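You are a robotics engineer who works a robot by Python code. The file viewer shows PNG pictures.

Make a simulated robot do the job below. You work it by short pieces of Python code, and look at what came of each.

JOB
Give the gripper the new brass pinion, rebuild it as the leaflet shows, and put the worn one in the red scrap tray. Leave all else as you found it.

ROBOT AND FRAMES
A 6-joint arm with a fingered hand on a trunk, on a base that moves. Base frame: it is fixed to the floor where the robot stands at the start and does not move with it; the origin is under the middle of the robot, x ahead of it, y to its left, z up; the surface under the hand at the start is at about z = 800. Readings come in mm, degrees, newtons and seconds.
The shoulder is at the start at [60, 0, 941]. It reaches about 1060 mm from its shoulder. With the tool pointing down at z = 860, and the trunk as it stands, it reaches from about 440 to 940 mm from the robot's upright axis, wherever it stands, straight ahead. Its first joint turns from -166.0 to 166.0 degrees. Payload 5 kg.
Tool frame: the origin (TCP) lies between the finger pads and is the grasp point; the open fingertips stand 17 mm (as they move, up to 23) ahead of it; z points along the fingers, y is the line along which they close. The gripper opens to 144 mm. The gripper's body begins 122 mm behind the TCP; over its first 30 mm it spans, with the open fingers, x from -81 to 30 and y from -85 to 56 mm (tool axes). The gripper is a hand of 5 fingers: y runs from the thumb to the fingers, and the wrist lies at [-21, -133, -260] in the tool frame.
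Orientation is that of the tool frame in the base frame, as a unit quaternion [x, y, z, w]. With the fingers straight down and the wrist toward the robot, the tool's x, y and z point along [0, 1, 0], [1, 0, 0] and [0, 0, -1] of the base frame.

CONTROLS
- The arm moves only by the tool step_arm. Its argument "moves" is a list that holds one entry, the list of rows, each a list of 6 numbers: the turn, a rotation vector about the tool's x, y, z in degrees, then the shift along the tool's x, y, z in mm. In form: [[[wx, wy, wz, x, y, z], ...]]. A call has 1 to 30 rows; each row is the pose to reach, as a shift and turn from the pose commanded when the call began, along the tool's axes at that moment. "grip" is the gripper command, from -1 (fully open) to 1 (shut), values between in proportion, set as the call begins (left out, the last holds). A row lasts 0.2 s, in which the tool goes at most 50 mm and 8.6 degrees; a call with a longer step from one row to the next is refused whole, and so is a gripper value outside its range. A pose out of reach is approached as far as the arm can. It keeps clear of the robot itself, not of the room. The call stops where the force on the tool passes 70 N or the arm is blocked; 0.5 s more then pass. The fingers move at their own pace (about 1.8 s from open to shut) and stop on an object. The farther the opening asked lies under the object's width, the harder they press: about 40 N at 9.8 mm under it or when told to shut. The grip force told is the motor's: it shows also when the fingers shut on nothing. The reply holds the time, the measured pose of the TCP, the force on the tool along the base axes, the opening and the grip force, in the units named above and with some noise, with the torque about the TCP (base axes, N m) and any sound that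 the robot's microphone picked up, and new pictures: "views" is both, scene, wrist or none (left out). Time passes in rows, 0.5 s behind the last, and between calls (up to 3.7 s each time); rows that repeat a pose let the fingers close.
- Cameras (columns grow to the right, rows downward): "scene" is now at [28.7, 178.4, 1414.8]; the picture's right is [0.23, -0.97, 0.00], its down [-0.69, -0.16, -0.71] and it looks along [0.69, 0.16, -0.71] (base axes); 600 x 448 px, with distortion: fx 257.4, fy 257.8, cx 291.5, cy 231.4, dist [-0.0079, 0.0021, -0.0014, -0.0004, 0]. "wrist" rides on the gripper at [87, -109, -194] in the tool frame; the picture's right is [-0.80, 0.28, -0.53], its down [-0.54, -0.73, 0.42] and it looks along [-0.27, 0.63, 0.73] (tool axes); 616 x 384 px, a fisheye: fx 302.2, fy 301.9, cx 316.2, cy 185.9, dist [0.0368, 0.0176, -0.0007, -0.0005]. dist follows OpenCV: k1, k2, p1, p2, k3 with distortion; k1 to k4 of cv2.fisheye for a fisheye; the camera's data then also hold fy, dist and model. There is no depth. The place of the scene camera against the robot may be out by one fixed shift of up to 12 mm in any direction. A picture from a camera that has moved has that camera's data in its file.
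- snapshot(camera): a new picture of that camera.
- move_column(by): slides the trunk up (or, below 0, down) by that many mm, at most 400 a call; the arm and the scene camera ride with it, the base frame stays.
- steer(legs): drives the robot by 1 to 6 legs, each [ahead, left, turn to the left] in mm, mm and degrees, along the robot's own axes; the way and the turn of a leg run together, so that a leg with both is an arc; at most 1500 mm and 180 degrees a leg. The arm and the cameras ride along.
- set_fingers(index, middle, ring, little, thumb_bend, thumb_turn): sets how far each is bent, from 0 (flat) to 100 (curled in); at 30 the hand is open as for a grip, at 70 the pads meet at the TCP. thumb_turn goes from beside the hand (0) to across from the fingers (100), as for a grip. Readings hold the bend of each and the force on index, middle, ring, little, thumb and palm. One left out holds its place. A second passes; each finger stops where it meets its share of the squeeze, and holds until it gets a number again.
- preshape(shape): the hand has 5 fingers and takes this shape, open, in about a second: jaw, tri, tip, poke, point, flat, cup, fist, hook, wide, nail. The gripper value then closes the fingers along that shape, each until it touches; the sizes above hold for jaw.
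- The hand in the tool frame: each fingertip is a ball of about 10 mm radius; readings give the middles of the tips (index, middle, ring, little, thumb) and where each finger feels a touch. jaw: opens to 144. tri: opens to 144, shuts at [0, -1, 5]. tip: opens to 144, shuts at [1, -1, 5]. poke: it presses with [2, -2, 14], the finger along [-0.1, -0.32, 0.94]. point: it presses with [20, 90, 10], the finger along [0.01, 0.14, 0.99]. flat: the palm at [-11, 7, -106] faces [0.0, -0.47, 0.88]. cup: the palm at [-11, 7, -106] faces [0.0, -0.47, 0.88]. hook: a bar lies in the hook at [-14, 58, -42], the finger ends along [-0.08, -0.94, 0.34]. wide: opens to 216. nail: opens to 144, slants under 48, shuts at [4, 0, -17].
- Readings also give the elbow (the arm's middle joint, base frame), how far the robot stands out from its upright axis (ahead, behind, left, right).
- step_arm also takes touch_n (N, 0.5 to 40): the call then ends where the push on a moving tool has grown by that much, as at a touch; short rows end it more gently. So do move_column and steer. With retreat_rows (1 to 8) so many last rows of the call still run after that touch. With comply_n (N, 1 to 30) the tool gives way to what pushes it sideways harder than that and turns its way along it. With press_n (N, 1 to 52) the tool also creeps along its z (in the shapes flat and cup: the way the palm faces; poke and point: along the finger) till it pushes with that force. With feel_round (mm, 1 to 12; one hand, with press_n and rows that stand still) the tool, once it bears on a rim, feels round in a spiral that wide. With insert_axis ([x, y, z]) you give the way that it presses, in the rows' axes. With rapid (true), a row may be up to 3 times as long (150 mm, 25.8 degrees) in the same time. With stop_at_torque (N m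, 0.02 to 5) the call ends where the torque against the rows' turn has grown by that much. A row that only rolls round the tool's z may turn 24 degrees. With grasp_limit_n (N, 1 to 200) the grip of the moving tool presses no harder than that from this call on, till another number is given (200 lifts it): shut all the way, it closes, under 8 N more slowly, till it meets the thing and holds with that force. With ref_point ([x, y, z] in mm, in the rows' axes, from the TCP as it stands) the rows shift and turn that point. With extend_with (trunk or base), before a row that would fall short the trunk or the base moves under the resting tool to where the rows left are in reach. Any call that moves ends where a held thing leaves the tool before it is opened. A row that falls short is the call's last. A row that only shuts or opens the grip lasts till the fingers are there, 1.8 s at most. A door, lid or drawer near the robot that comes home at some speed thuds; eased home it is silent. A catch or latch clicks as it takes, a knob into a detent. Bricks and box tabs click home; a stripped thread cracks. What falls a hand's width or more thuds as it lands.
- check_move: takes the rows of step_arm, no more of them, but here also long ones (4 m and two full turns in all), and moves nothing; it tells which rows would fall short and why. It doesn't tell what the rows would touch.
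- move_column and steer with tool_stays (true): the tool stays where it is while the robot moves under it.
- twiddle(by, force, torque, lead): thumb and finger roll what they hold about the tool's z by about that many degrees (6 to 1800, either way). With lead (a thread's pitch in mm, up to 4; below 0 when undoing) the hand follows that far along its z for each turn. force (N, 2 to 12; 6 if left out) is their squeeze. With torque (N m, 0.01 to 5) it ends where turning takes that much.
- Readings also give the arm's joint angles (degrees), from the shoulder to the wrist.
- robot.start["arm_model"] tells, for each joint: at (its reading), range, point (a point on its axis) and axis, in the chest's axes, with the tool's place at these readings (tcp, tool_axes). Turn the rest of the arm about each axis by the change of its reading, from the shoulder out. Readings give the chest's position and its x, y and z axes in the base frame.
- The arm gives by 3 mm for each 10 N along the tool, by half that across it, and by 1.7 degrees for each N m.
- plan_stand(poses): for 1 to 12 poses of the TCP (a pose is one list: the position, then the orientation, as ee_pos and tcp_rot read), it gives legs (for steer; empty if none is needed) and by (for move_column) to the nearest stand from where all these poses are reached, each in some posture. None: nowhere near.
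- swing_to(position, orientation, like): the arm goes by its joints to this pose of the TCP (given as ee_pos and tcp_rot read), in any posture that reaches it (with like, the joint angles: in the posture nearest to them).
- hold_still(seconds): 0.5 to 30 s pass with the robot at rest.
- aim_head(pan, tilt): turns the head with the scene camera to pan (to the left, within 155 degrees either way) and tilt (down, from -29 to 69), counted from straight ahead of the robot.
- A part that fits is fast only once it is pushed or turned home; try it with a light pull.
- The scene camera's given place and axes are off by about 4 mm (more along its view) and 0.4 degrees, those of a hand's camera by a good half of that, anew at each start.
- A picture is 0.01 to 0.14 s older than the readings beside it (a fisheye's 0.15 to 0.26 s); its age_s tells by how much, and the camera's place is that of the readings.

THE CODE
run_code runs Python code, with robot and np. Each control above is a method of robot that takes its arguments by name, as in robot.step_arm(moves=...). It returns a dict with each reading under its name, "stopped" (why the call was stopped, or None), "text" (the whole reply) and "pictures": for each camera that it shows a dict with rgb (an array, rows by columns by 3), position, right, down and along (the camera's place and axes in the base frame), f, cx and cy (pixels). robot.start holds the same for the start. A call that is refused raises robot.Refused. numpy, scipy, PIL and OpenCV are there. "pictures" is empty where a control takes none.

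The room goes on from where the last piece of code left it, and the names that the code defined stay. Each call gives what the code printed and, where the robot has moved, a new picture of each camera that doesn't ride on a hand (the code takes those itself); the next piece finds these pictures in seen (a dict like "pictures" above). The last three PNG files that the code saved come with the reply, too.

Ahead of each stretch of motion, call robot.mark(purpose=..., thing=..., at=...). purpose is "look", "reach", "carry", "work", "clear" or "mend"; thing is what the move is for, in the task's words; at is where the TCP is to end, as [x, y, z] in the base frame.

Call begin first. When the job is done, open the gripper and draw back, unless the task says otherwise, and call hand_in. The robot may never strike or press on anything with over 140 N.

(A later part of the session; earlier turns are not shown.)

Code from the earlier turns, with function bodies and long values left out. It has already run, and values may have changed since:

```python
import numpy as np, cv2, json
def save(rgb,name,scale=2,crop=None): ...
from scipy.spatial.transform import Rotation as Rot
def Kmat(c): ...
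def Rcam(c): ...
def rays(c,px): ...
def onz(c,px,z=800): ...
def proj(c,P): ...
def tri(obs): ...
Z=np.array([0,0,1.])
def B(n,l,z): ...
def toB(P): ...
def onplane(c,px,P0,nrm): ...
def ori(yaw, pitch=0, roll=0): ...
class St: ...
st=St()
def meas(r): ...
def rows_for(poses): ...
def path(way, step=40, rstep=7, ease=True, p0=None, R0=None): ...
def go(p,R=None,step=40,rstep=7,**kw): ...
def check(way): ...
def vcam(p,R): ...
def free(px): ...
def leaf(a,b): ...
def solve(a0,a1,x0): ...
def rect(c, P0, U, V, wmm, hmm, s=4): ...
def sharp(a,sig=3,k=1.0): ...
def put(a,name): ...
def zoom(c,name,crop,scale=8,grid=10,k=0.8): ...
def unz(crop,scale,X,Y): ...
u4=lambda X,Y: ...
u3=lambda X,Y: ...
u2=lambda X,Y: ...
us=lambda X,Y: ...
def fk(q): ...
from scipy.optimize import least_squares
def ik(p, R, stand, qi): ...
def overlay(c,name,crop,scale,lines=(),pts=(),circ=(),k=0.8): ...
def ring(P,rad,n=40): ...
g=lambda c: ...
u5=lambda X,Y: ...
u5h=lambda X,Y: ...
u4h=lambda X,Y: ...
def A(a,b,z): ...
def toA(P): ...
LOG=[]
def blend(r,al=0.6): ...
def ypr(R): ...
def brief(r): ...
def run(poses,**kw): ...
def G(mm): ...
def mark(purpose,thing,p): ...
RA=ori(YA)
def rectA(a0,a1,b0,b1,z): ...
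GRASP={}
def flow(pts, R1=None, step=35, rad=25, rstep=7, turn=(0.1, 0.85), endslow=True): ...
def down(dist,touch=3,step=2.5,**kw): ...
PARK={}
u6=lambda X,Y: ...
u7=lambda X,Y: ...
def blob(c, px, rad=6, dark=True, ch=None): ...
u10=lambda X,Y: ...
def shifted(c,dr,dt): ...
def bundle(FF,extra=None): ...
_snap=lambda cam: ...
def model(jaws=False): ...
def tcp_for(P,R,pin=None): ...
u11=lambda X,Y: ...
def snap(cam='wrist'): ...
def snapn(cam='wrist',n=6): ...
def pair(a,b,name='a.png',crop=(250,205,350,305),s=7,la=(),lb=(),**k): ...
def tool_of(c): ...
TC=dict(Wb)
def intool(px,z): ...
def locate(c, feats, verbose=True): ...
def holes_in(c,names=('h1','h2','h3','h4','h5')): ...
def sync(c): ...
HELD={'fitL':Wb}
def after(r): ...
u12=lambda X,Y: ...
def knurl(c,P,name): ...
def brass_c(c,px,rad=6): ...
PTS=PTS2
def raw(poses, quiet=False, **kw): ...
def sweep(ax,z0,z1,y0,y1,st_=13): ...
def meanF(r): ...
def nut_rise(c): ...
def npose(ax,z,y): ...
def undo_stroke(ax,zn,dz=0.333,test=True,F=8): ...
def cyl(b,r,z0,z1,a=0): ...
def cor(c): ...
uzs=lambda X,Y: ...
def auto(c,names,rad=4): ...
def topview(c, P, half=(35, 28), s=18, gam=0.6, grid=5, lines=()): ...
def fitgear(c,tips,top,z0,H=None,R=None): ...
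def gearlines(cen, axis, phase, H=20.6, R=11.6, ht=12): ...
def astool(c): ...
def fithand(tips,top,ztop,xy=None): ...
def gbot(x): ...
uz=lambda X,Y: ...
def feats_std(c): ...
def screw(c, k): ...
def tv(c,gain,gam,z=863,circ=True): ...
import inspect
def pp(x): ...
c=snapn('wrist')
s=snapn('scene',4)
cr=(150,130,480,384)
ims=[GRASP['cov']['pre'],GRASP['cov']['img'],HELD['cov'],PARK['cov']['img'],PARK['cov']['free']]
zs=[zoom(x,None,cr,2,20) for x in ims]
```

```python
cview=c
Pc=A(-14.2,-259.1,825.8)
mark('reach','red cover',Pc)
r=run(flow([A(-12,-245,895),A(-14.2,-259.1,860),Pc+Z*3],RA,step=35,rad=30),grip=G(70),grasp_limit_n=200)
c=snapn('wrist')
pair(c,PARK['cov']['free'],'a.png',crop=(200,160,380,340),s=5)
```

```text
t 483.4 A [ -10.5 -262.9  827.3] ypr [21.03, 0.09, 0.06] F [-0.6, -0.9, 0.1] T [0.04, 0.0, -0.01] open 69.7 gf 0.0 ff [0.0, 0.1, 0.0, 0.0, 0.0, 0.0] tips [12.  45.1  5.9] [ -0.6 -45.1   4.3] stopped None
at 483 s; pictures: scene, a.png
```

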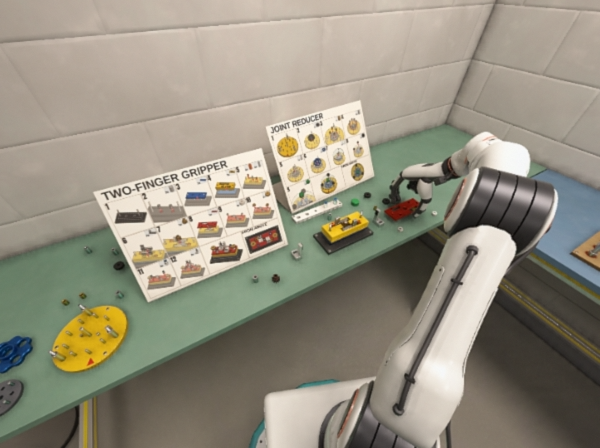

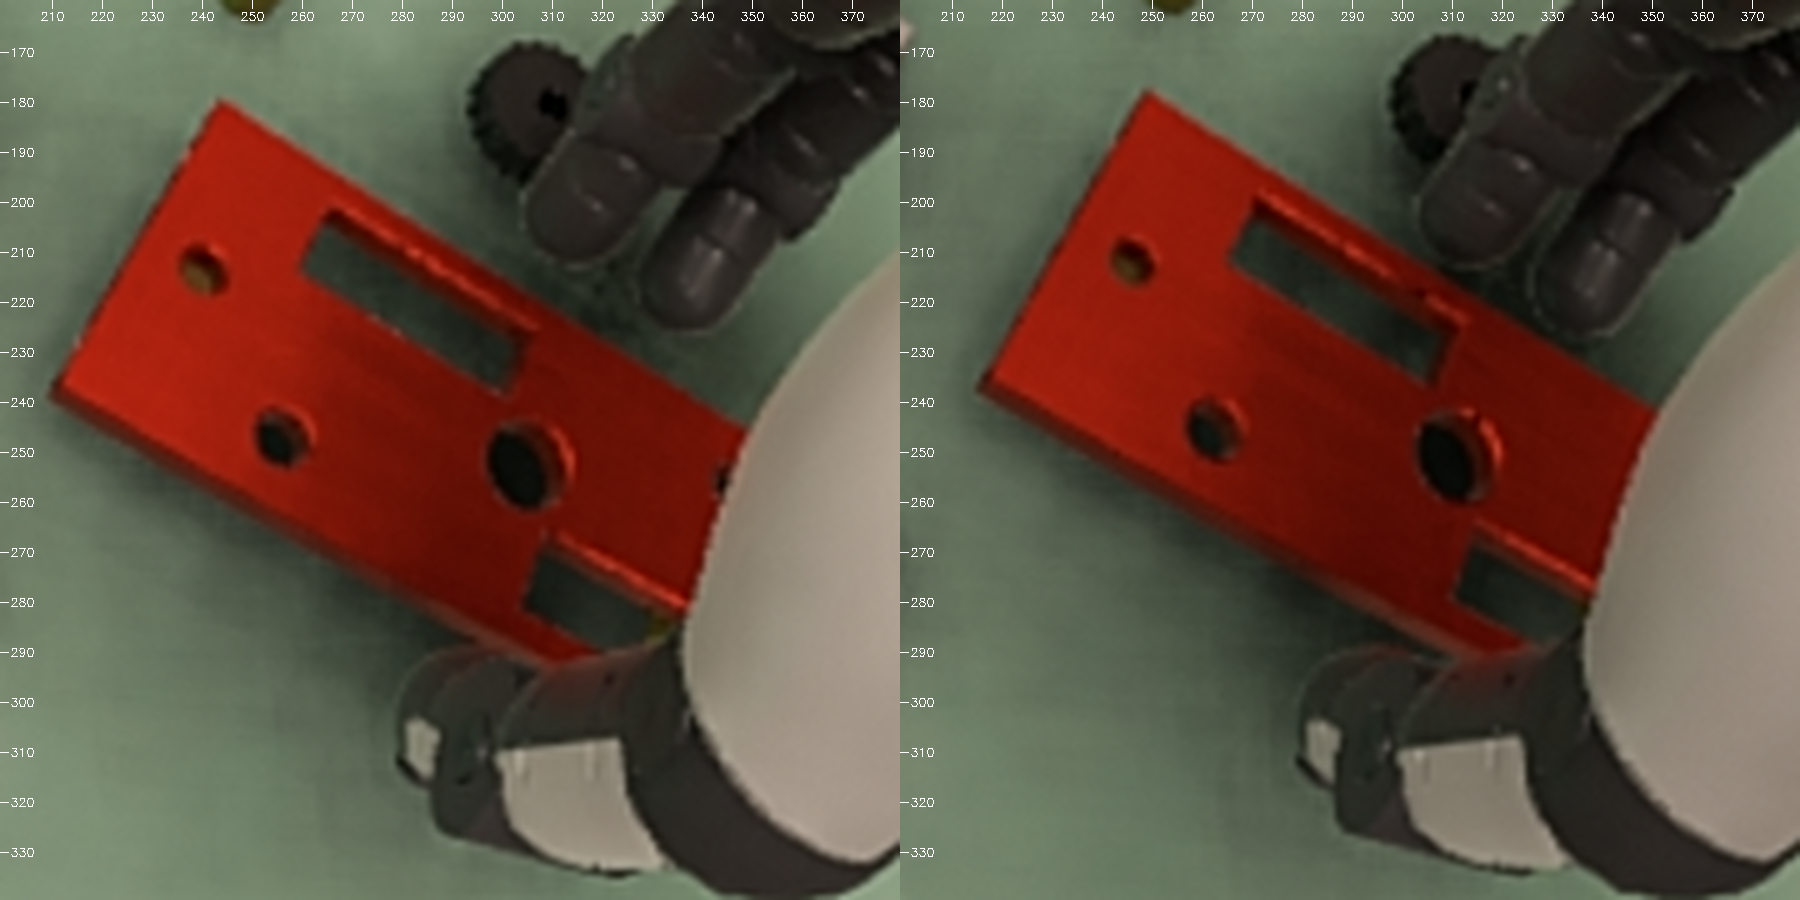

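```python
from scipy.ndimage import map_coordinates, gaussian_filter
def redness(c):
    im=np.asarray(c['rgb'],float); v=(im[...,0]-im[...,1])/(im[...,0]+im[...,1]+8); return gaussian_filter(np.clip((v-0.1)/0.5,0,1),0.7)
def cov_intool(c,ref,ztop=2.0,x0=None,full=False):
    # rigid shift of the cover in the tool frame between ref and c
    xs,ys=np.meshgrid(np.arange(-5,76,1.0),np.arange(-33,34,1.0)); P=np.c_[xs.ravel(),ys.ravel(),np.full(xs.size,ztop)]
    P=P[~((P[:,0]<28)&(np.abs(P[:,1])>14))]
    pr=proj(TC,P); Ir=redness(ref); Ic=redness(c); vr=map_coordinates(Ir,[pr[:,1],pr[:,0]],order=1)
    def f(x):
        rv=np.radians([x[4],x[5],x[3]]) if full else np.radians([0,0,x[3]])
        Q=Rot.from_rotvec(rv).apply(P)+x[:3]; q=proj(TC,Q); return map_coordinates(Ic,[q[:,1],q[:,0]],order=1)-vr
    x0=np.zeros(6 if full else 4) if x0 is None else np.array(x0,float)
    s=least_squares(f,x0+1e-3,loss='soft_l1',f_scale=0.2,diff_step=None,x_scale=1.0,jac='3-point'); return s.x,np.sqrt(np.mean(s.fun**2))
print(cov_intool(c,PARK['cov']['free'],x0=[3.8,-3.7,1.5,0]))
for nm,im in [('pre',GRASP['cov']['pre']),('img',GRASP['cov']['img']),('held',HELD['cov']),('park',PARK['cov']['img'])]:
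    print(nm,cov_intool(im,PARK['cov']['free']))
print(toA(st.p),toA(tool_of(c)[0]),toA(tool_of(PARK['cov']['free'])[0]))
```

```text
(array([ 2.7, -2.4,  2.9,  0.3]), np.float64(0.026007599734681863))
pre (array([-0.6, -0.9, -0.1,  0.5]), np.float64(0.1969804118304476))
img (array([ 0.3, -0.8, -1.8,  0.5]), np.float64(0.19756828337274074))
held (array([ 0.3, -0.9, -0.4,  1.5]), np.float64(0.05392096683544997))
park (array([ 0.1, -0.1, -0.4,  0. ]), np.float64(0.015942943069169737))
[ -12.  -261.4  827.9] [  -9.4 -262.   828.3] [ -13.3 -257.7  827.3]
at 483 s; pictures: none, as the robot has not moved
```

```python
p=st.p+st.R@np.array([2.7,-1.9,3.0])
r=raw([((st.p+p)/2,st.R),(p,st.R)],grip=G(64),grasp_limit_n=200)
r=raw([(p,st.R)]*2,grip=1,grasp_limit_n=9)
c=snapn('wrist',4); print(cov_intool(c,PARK['cov']['free']))
```

```text
t 484.3 A [ -14.3 -258.5  825.5] ypr [21.03, 0.0, 0.0] F [0.5, -0.5, -0.5] T [0.03, 0.03, 0.01] open 63.4 gf 0.0 ff [0.1, 0.0, 0.1, 0.0, 0.0, 0.1] tips [12.7 41.5  5.8] [ -0.1 -43.4   3.5] stopped None
t 485.8 A [ -14.2 -258.5  825.2] ypr [21.03, 0.0, 0.0] F [0.1, 0.3, -0.3] T [0.02, -0.01, -0.03] open 51.4 gf 8.9 ff [4.9, 3.5, 0.0, 0.0, 8.6, 0.0] tips [12.5 34.8  5.9] [ -0.1 -37.3   4.3] stopped None
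    ['mean force: [0.29, 0.06, 0.18]', 'touch: [[13.7, 27.6, 5.8], [-12.6, 28.0, 5.0], -, -, [-0.3, -28.3, 4.2]]']
(array([-0.9,  0. , -0.5,  0.2]), np.float64(0.019932123863895482))
at 486 s; pictures: scene
```

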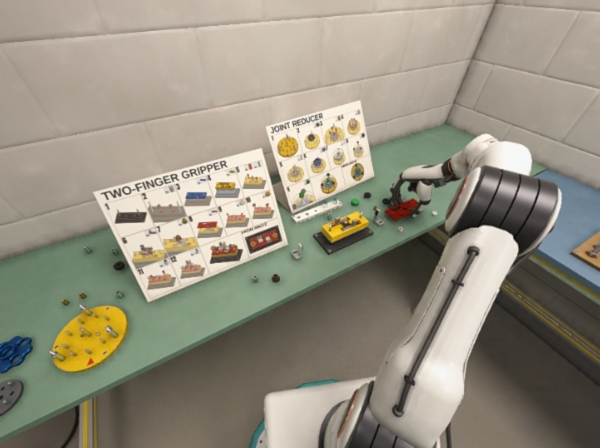

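```python
mark('carry','red cover',A(1,-0.5,865.5))
r=run(flow([st.p+Z*75,A(-3,-120,910),A(0,-0.5,908),A(0,-0.5,898)],RA,step=35,rad=35))
c=snapn('wrist')
print(cov_intool(c,PARK['cov']['free']),cov_intool(c,PARK['cov']['free'],full=True))
pair(c,HELD['cov'],'a.png',crop=(170,160,380,350),s=4)
```

```text
t 488.8 A [ -1.    2.3 898.3] ypr [21.03, 0.0, 0.0] F [0.1, -0.1, -2.1] T [-0.02, 0.0, 0.01] open 50.8 gf 9.1 ff [4.8, 3.7, 0.1, 0.0, 8.2, 0.0] tips [12.5 34.8  5.9] [ -0.1 -37.3   4.3] stopped None
    ['touch: [[13.2, 27.9, 5.8], [-10.6, 28.5, 4.9], -, -, [-0.1, -28.3, 4.1]]']
(array([-0.8, -0.4, -0.3,  0.5]), np.float64(0.053355537505913216)) (array([-0.9,  0. ,  0.5,  0.3, -0.7,  0.4]), np.float64(0.05139367420084445))
at 489 s; pictures: scene, a.png
```

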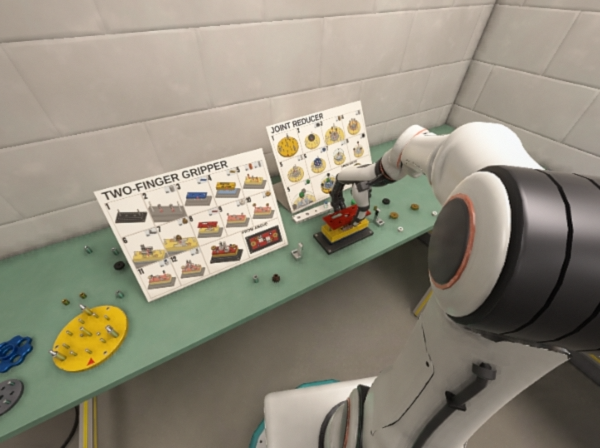

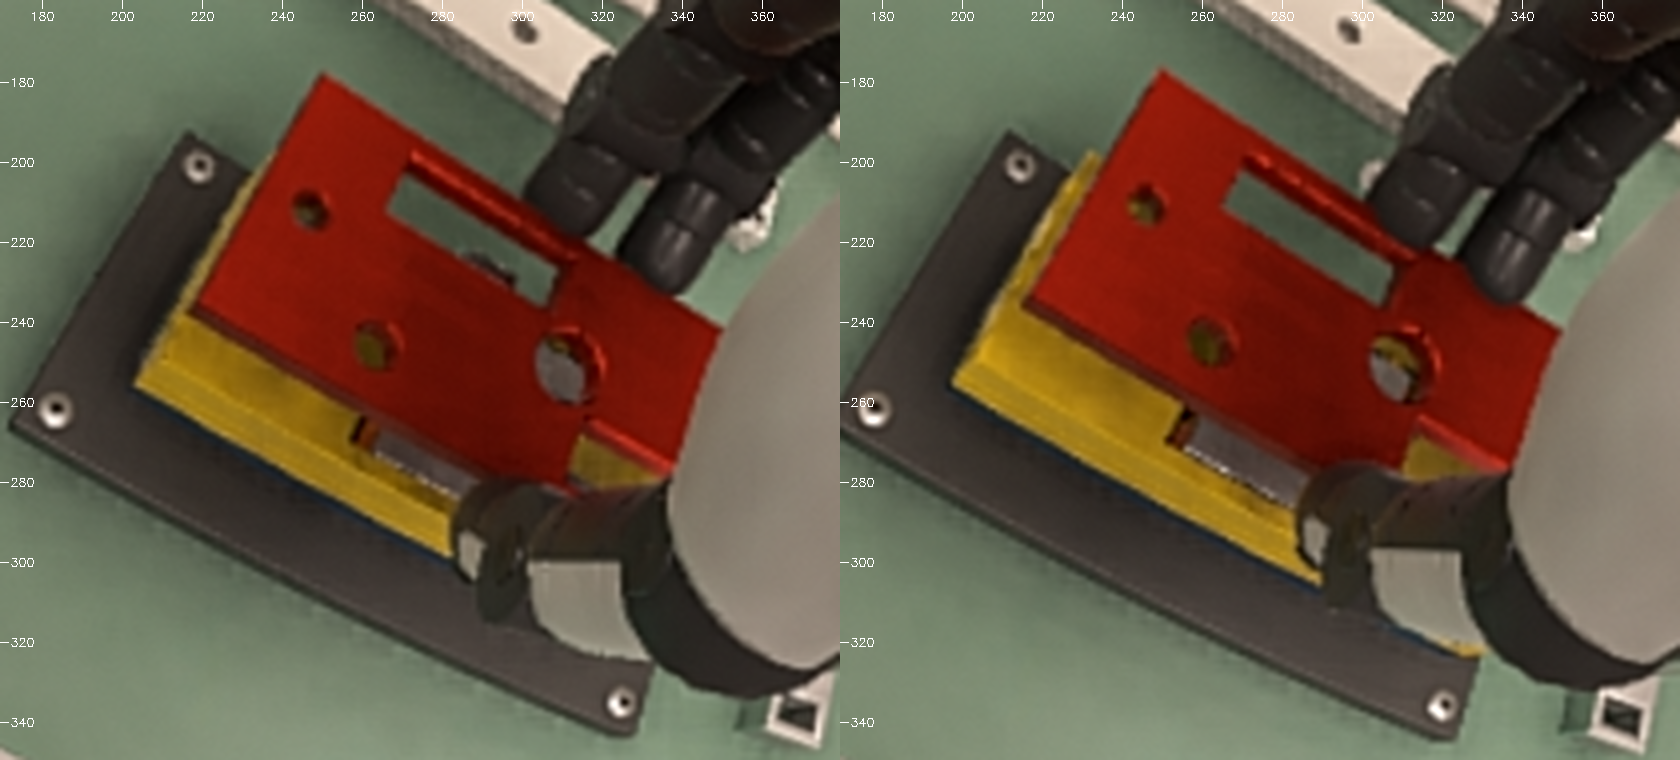

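```python
def fx(c,holes=('h1','h2','h3'),scr=('scrFL','scrBL','scrFR')):
    return locate(c,holes_in(c,holes)+[screw(c,k) for k in scr])
cl=fx(c); pl=fx(GRASP['cov']['pre']); hl=fx(HELD['cov'])
xr,_=cov_intool(GRASP['cov']['pre'],PARK['cov']['free']); xc,_=cov_intool(c,PARK['cov']['free']); xh,_=cov_intool(HELD['cov'],PARK['cov']['free'])
def covw(cam,x):
    p,R=tool_of(cam); Q=Rot.from_rotvec(np.radians([0,0,x[3]])).apply(np.array([[60,0,2.],[0,0,2],[-60,0,2]]))+x[:3]
    return np.array([toA(p+R@q) for q in Q])
print(covw(pl,xr)); print(covw(hl,xh)); print(covw(cl,xc)); print(ypr(tool_of(cl)[1]),ypr(tool_of(pl)[1]),ypr(tool_of(hl)[1]))
def covlines(p,R,x,z=2.0,off=(0,0)):
    T=lambda Q:p+(Rot.from_rotvec(np.radians([0,0,x[3]])).apply(np.array(Q,float)+[off[0],off[1],0])+x[:3])@R.T
    t=np.linspace(0,2*np.pi,30); cir=lambda cx,cy,r:T(np.c_[cx+r*np.cos(t),cy+r*np.sin(t),0*t+z])
    return [T([[70.5,27,z],[70.5,-27,z],[-70.5,-27,z],[-70.5,27,z],[70.5,27,z]]),cir(60,0,4),cir(0,0,7.5),cir(37.8,-17,4.5)]
a1=overlay(cl,None,(200,160,360,300),6,covlines(*tool_of(cl),xc)+[ring(A(0,59.8,883),3)])
a2=overlay(pl,None,(200,160,360,300),6,covlines(*tool_of(pl),xr)+[ring(A(0,59.8,883),3)])
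put(np.hstack([a1,a2]),'a.png')
```

```text
locate [0.07, 0.02, 0.05, -0.04, 0.2, 0.8] res [[-0.0, -0.1], [0.1, -0.1], [0.2, -0.0], [0.0, 0.2], [0.1, 0.2], [-0.4, -0.3]] tcp moves [ 0.6  0.  -0.6] tcp A [ -0.4   2.9 897.9]
locate [0.22, 0.06, -0.06, 0.15, -1.45, -1.1] res [[0.2, -0.2], [0.2, -0.1], [0.1, 0.4], [-0.9, 0.1], [-0.3, 0.2], [0.4, -0.9]] tcp moves [0.7 1.5 1.9] tcp A [  2.4  -0.1 866.9]
locate [0.04, 0.02, 0.05, -0.15, -0.55, 0.71] res [[0.0, 0.2], [-0.1, 0.1], [0.2, -0.0], [-0.1, -0.0], [0.0, -0.1], [-0.1, -0.2]] tcp moves [ 0.8  0.6 -0.3] tcp A [  1.7  -1.3 900. ]
[[  1.5  59.3 864.9]
 [  1.6  -0.7 865. ]
 [  1.7 -60.7 865.1]]
[[  1.9  59.  898.3]
 [  0.8  -1.  898.5]
 [ -0.3 -61.  898.6]]
[[ -0.4  62.1 896.3]
 [ -0.8   2.1 896.3]
 [ -1.1 -57.9 896.2]]
[21.1  0.  -0. ] [21.5 -0.1 -0. ] [21.3 -0.1  0. ]
at 489 s; pictures: a.png
```

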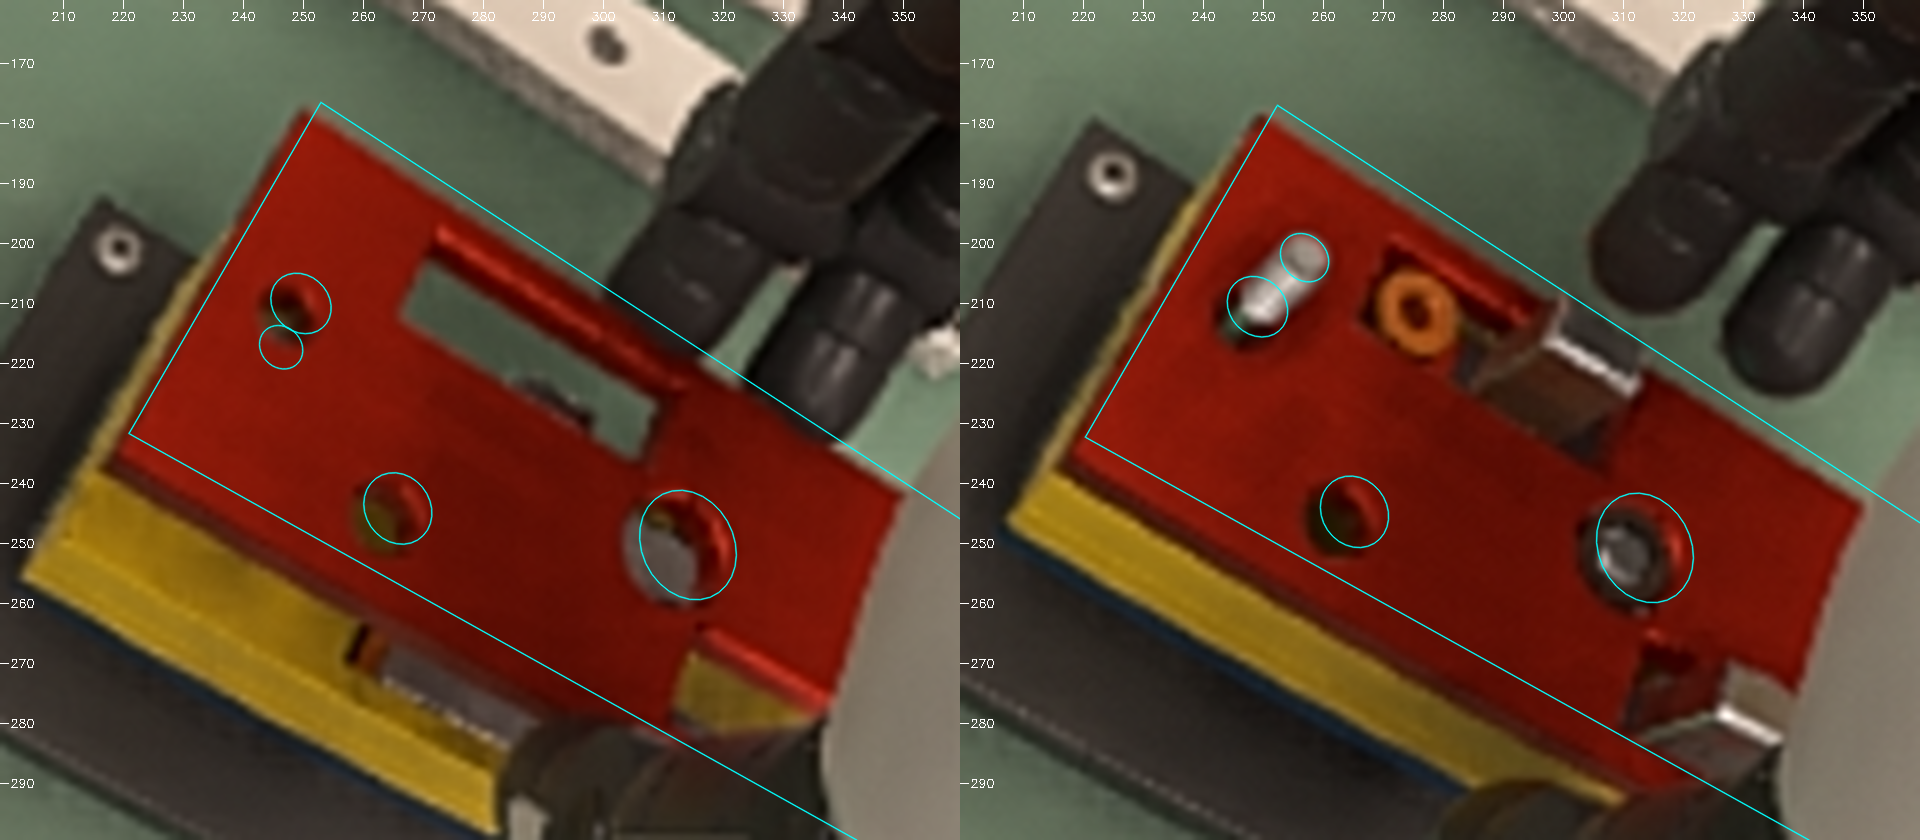

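```python
sync(cl)
Rc=Rot.from_euler('z',0.4,degrees=True).as_matrix()@st.R
p=A(1.6,0.1,893.8)
r=raw([((st.p+p)/2,Rc),(p,Rc)])
c=snapn('wrist'); cl=fx(c); xc,_=cov_intool(c,PARK['cov']['free']); print(xc); print(covw(cl,xc))
p_,R_=tool_of(cl)
a1=overlay(cl,None,(225,190,285,240),14,[ring(A(0,59.8,883),3)]); a2=zoom(cl,None,(225,190,285,240),14)
put(np.hstack([a1,a2]),'a.png')
```

```text
t 489.5 A [  0.7  -0.1 893.3] ypr [21.03, -0.06, 0.09] F [-0.3, 0.7, -0.3] T [0.02, 0.01, -0.01] open 50.7 gf 9.4 ff [4.7, 3.6, 0.1, 0.1, 8.4, 0.1] tips [12.5 34.8  5.9] [ -0.1 -37.3   4.3] stopped None
    ['touch: [[13.2, 28.8, 6.7], [-12.1, 28.0, 5.7], -, -, [-0.2, -27.9, 5.0]]']
locate [0.02, -0.02, 0.06, -0.45, -0.18, -0.05] res [[0.0, -0.1], [0.1, 0.1], [0.1, 0.0], [-0.1, -0.0], [-0.1, 0.1], [-0.1, -0.1]] tcp moves [-0.2  0.6 -0.2] tcp A [  1.5   0.2 893.5]
[-0.6 -0.5 -0.3  0.3]
[[  1.1  59.5 891.8]
 [  1.   -0.5 891.8]
 [  1.  -60.5 891.7]]
at 489 s; pictures: scene, a.png
```

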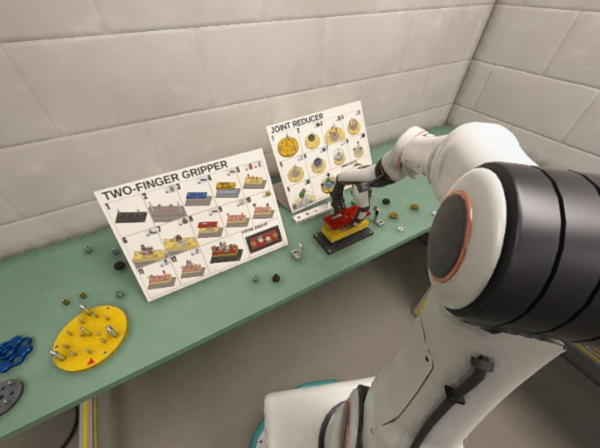

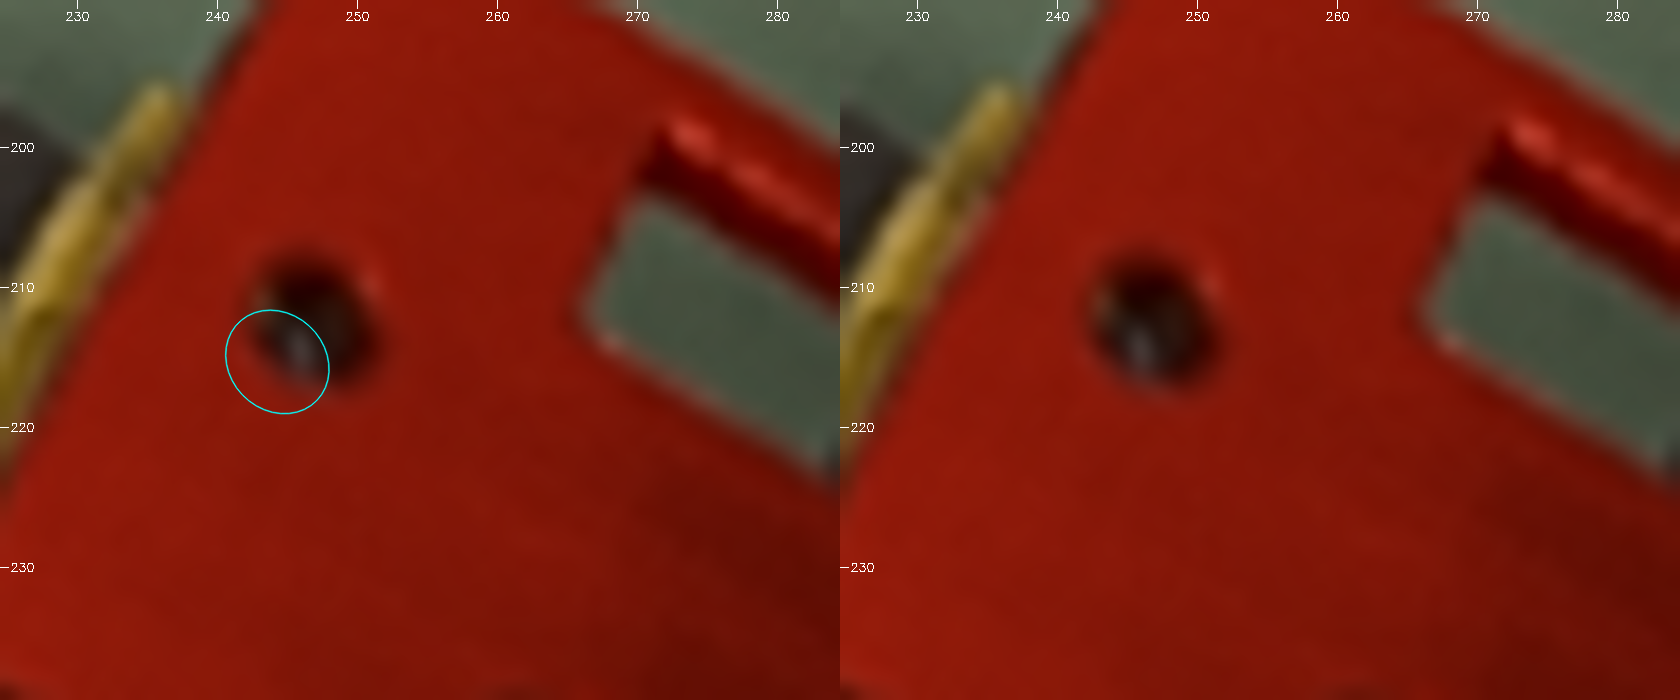

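```python
sync(cl); p0=st.p.copy(); p1=A(1.8,0.1,865.5)
zs=list(np.arange(892,884,-1.5))+list(np.arange(882,865,-2.5))+[865.3]
rows=[(np.r_[p1[:2],z],st.R) for z in zs]
r=raw(rows,touch_n=3.5)
c=snapn('wrist'); cl=fx(c); xc,e=cov_intool(c,PARK['cov']['free']); print(xc,e); print(covw(cl,xc))
pair(c,GRASP['cov']['img'],'a.png',crop=(195,165,365,315),s=5)
```

```text
t 492.8 A [  0.4  -0.5 866.8] ypr [21.03, 0.0, 0.0] F [0.6, -1.3, 0.0] T [-0.01, 0.0, 0.02] open 49.4 gf 9.1 ff [3.8, 2.6, 0.0, 0.0, 6.9, 0.0] tips [13.4 34.8  5.5] [  1.1 -36.4   4.2] stopped None
    ['touch: [[13.3, 27.1, 5.8], [-11.4, 26.5, 5.4], -, -, [1.3, -28.6, 4.4]]']
locate [-0.02, -0.03, 0.15, -0.56, 1.14, 0.32] res [[0.0, -0.1], [0.2, -0.1], [0.0, 0.1], [-0.1, 0.3], [0.3, 0.1], [-0.5, -0.2]] tcp moves [-0.8 -0.4 -1.2] tcp A [  1.9   0.  866.6]
[-0.4 -0.8 -1.6  0.4] 0.20855325028636892
[[  1.3  59.6 866.3]
 [  1.1  -0.4 866.2]
 [  0.9 -60.4 866.1]]
at 493 s; pictures: scene, a.png
```

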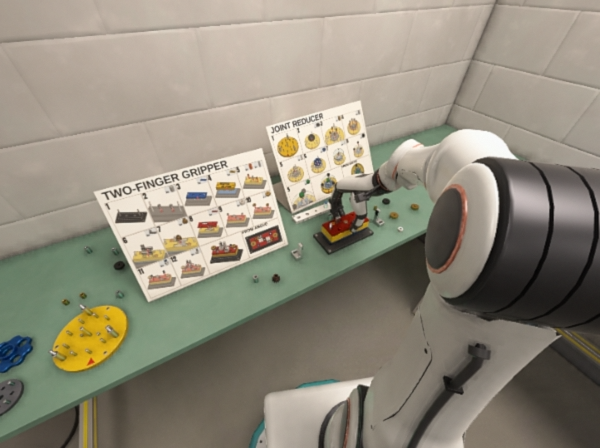

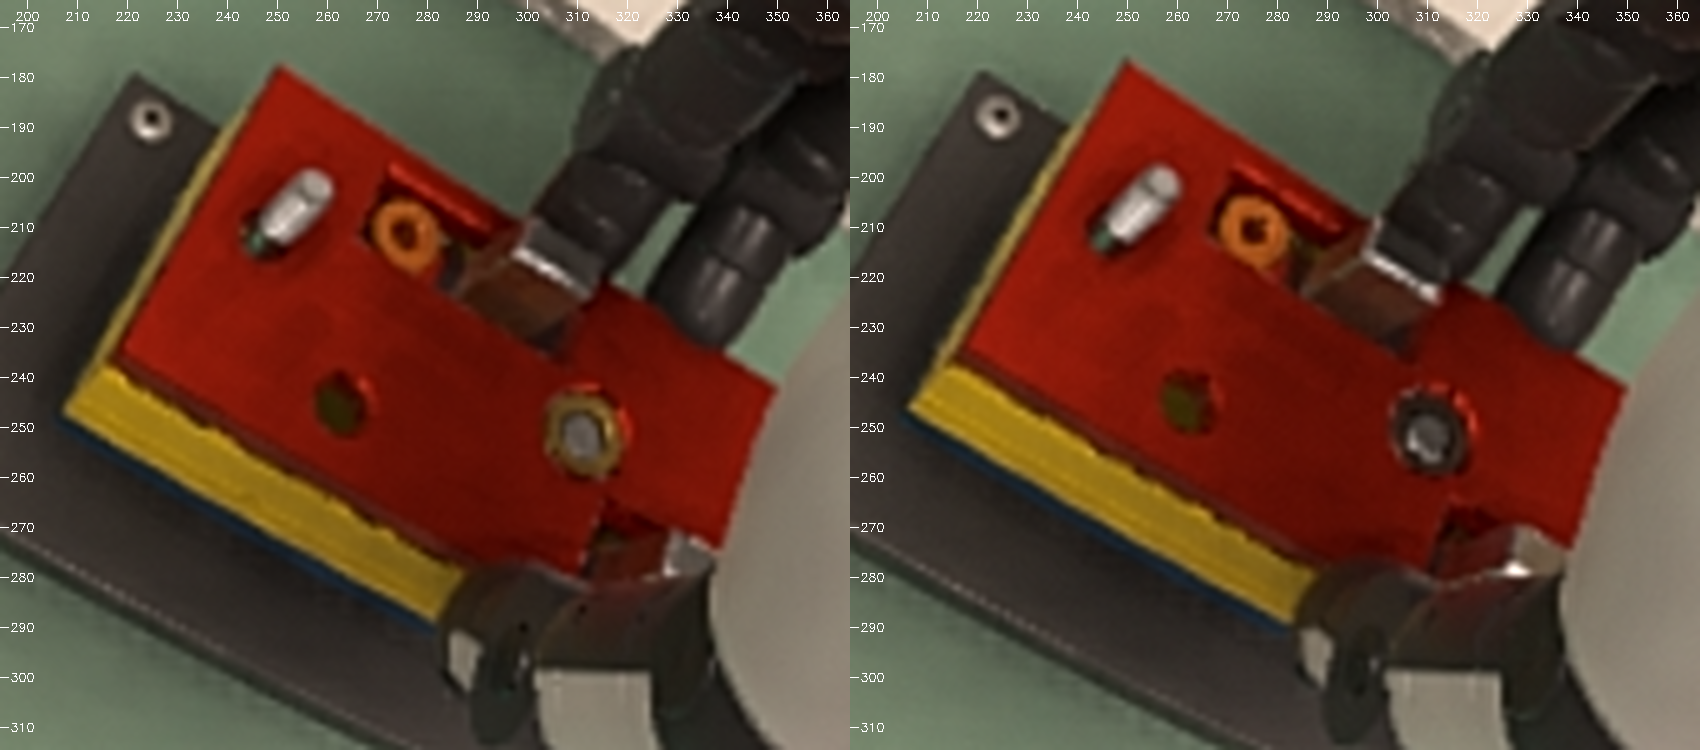

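```python
mark('clear','red cover',A(1,0,905))
r=raw([(st.p-Z*0.5,st.R)],grip=G(70),grasp_limit_n=200)
c=snapn('wrist'); cl=fx(c); xc,e=cov_intool(c,GRASP['cov']['pre']); print(xc,e)
print(covw(cl,xc)); print(covw(pl,np.zeros(4)))
SEAT={'cov':cl}
pair(c,GRASP['cov']['pre'],'a.png',crop=(195,165,365,315),s=5)
```

```text
t 494.2 A [  1.2   1.5 868.1] ypr [21.03, 0.0, 0.0] F [-0.1, -0.2, -0.3] T [0.01, 0.0, 0.01] open 69.2 gf 0.1 ff [0.1, 0.0, 0.0, 0.0, 0.0, 0.1] tips [11.5 45.8  5.9] [ -1.  -46.6   3.7] stopped None
locate [-0.03, -0.04, -0.1, -0.56, 1.32, 0.71] res [[0.1, 0.0], [0.1, 0.0], [0.2, 0.1], [-0.4, 0.2], [-0.0, 0.3], [-0.0, -2.2]] tcp moves [-0.6 -0.7 -1.5] tcp A [  2.7   1.1 866.9]
[-0.8 -0.3 -1.4 -0.3] 0.0508265463786367
[[  1.9  60.2 866.2]
 [  2.4   0.2 866.3]
 [  3.  -59.8 866.3]]
[[  1.9  59.9 864.8]
 [  2.4  -0.1 864.9]
 [  3.  -60.1 865. ]]
at 494 s; pictures: scene, a.png
```

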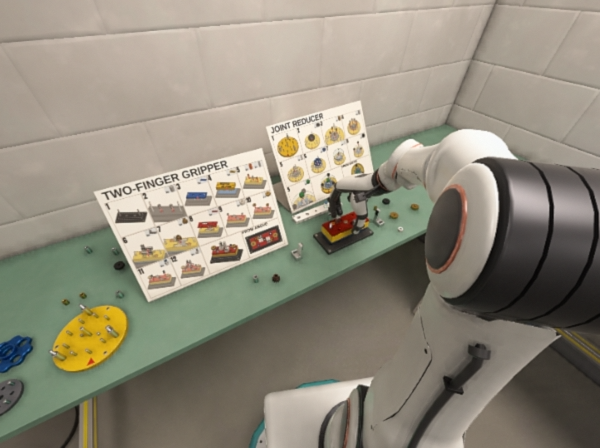

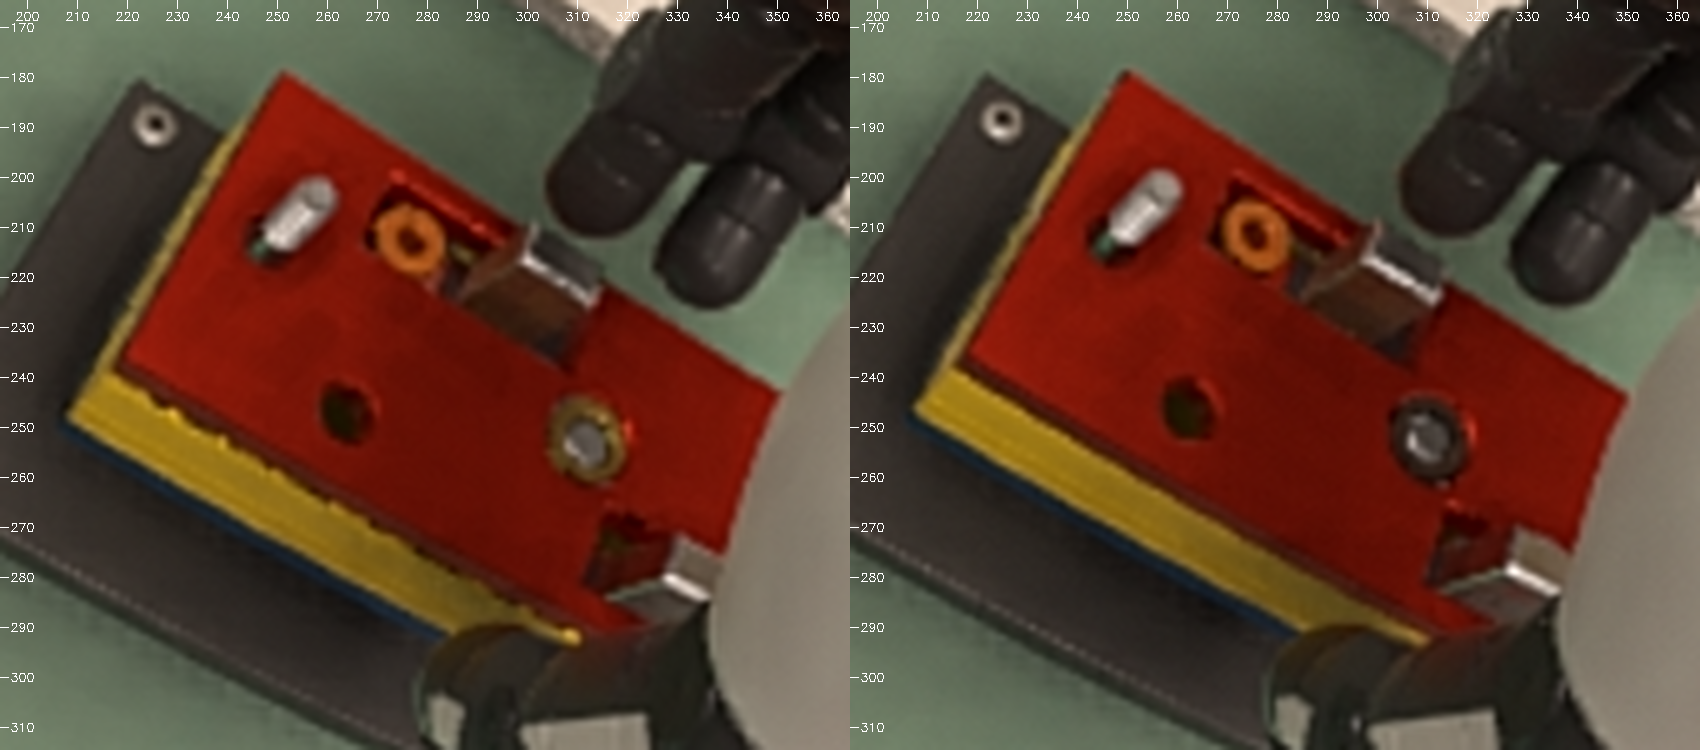

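```python
for r_ in LOG:
    if 400<r_['time_s']<412 or 466<r_['time_s']<479:
        print(r_['time_s'],toA(r_['ee_pos']),r_['contact_force'],r_['opening'],r_['stopped'],[l for l in r_['text'].split('\n') if l.startswith(('heard','mean'))])
c2=snapn('wrist',12)
ref=GRASP['cov']['pre']
def lum(c): return gaussian_filter(np.asarray(c['rgb'],float),(0.6,0.6,0))
Ia,Ib=lum(ref),lum(c2)
# static points: base plate (z=811) near its edges and screws, housing front face
def grid(a0,a1,b0,b1,z,s=1.0):
    aa,bb=np.meshgrid(np.arange(a0,a1+.1,s),np.arange(b0,b1+.1,s)); return np.array([A(a,b,z) for a,b in zip(aa.ravel(),bb.ravel())])
stat=[grid(30,50,76,95,811.5),grid(-50,-30,72,95,811.5),grid(-50,-38,-10,72,811),grid(128,150,10,100,812.2),grid(-5,5,55,65,883,0.5),grid(9,21,34,46,862.6,0.5)]
def samp(I,q): return np.stack([map_coordinates(I[...,k],[q[:,1],q[:,0]],order=1) for k in range(3)],1)
def fitcam(c,cref,groups):
    I0,I1=lum(cref),lum(c); v0=[samp(I0,proj(cref,P)) for P in groups]
    def f(x):
        cc=shifted(c,x[:3],x[3:]); out=[x[:3]/0.15*3]
        for P,v in zip(groups,v0):
            w=samp(I1,proj(cc,P)); out.append(((w-w.mean(0))*v.std()/w.std()-(v-v.mean(0))).ravel()/8)
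        return np.concatenate(out)
    s=least_squares(f,np.zeros(6)+1e-3,loss='soft_l1',jac='3-point'); return shifted(c,s.x[:3],s.x[3:]),s.x
c2l=fx(c2); c2p,x=fitcam(c2l,pl,stat); print(x,toA(tool_of(c2p)[0]),toA(tool_of(pl)[0]))
xc,e=cov_intool(c2,ref); print(covw(c2p,xc)-covw(pl,np.zeros(4)))
xc,e=cov_intool(c2,ref,full=True); print(xc)
put(np.vstack([zoom(c2,None,(200,225,320,300),12),zoom(ref,None,(199,224,319,299),12)]),'a.png')
```

```text
402.8 [ -1.    3.5 895.2] [-0.1, -0.2, 0.4] 69.7 None ['mean force: [0.14, 0.09, -0.16]']
404.1 [  1.   -0.9 866.4] [0.7, 0.4, 0.1] 69.7 None []
405.6 [  1.6  -1.5 865.4] [-0.8, -1.5, 0.9] 47.8 None ['mean force: [-0.21, -0.09, 0.61]']
407.0 [ -0.2  -0.9 878.8] [-0.3, -1.3, -1.7] 46.2 None []
408.4 [ -1.1  -1.  900.8] [-0.6, 0.4, -1.6] 46.2 None []
467.9 [ -2.9  -6.6 855.4] [-0.3, 0.5, 0.2] 30.7 None ['mean force: [0.04, 0.11, 0.04]']
471.4 [  9.4 -75.4 906. ] [1.3, 0.0, -0.2] 30.7 None []
locate [-0.04, -0.04, -0.1, -0.56, 1.3, 0.74] res [[0.1, 0.0], [0.1, 0.0], [0.2, 0.1], [-0.4, 0.2], [-0.0, 0.3], [-0.0, -2.3]] tcp moves [-0.6 -0.7 -1.5] tcp A [  2.7   1.1 866.9]
[ 0.1  0.  -0.2 -0.2  0.4  0.8] [  3.3   0.8 866.3] [  2.4  -0.1 866.9]
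[[0.4 0.  0.7]
 [0.6 0.  0.8]
 [0.7 0.  0.9]]
[-0.9 -0.  -1.1 -0.  -0.6 -0.7]
at 494 s; pictures: a.png
```

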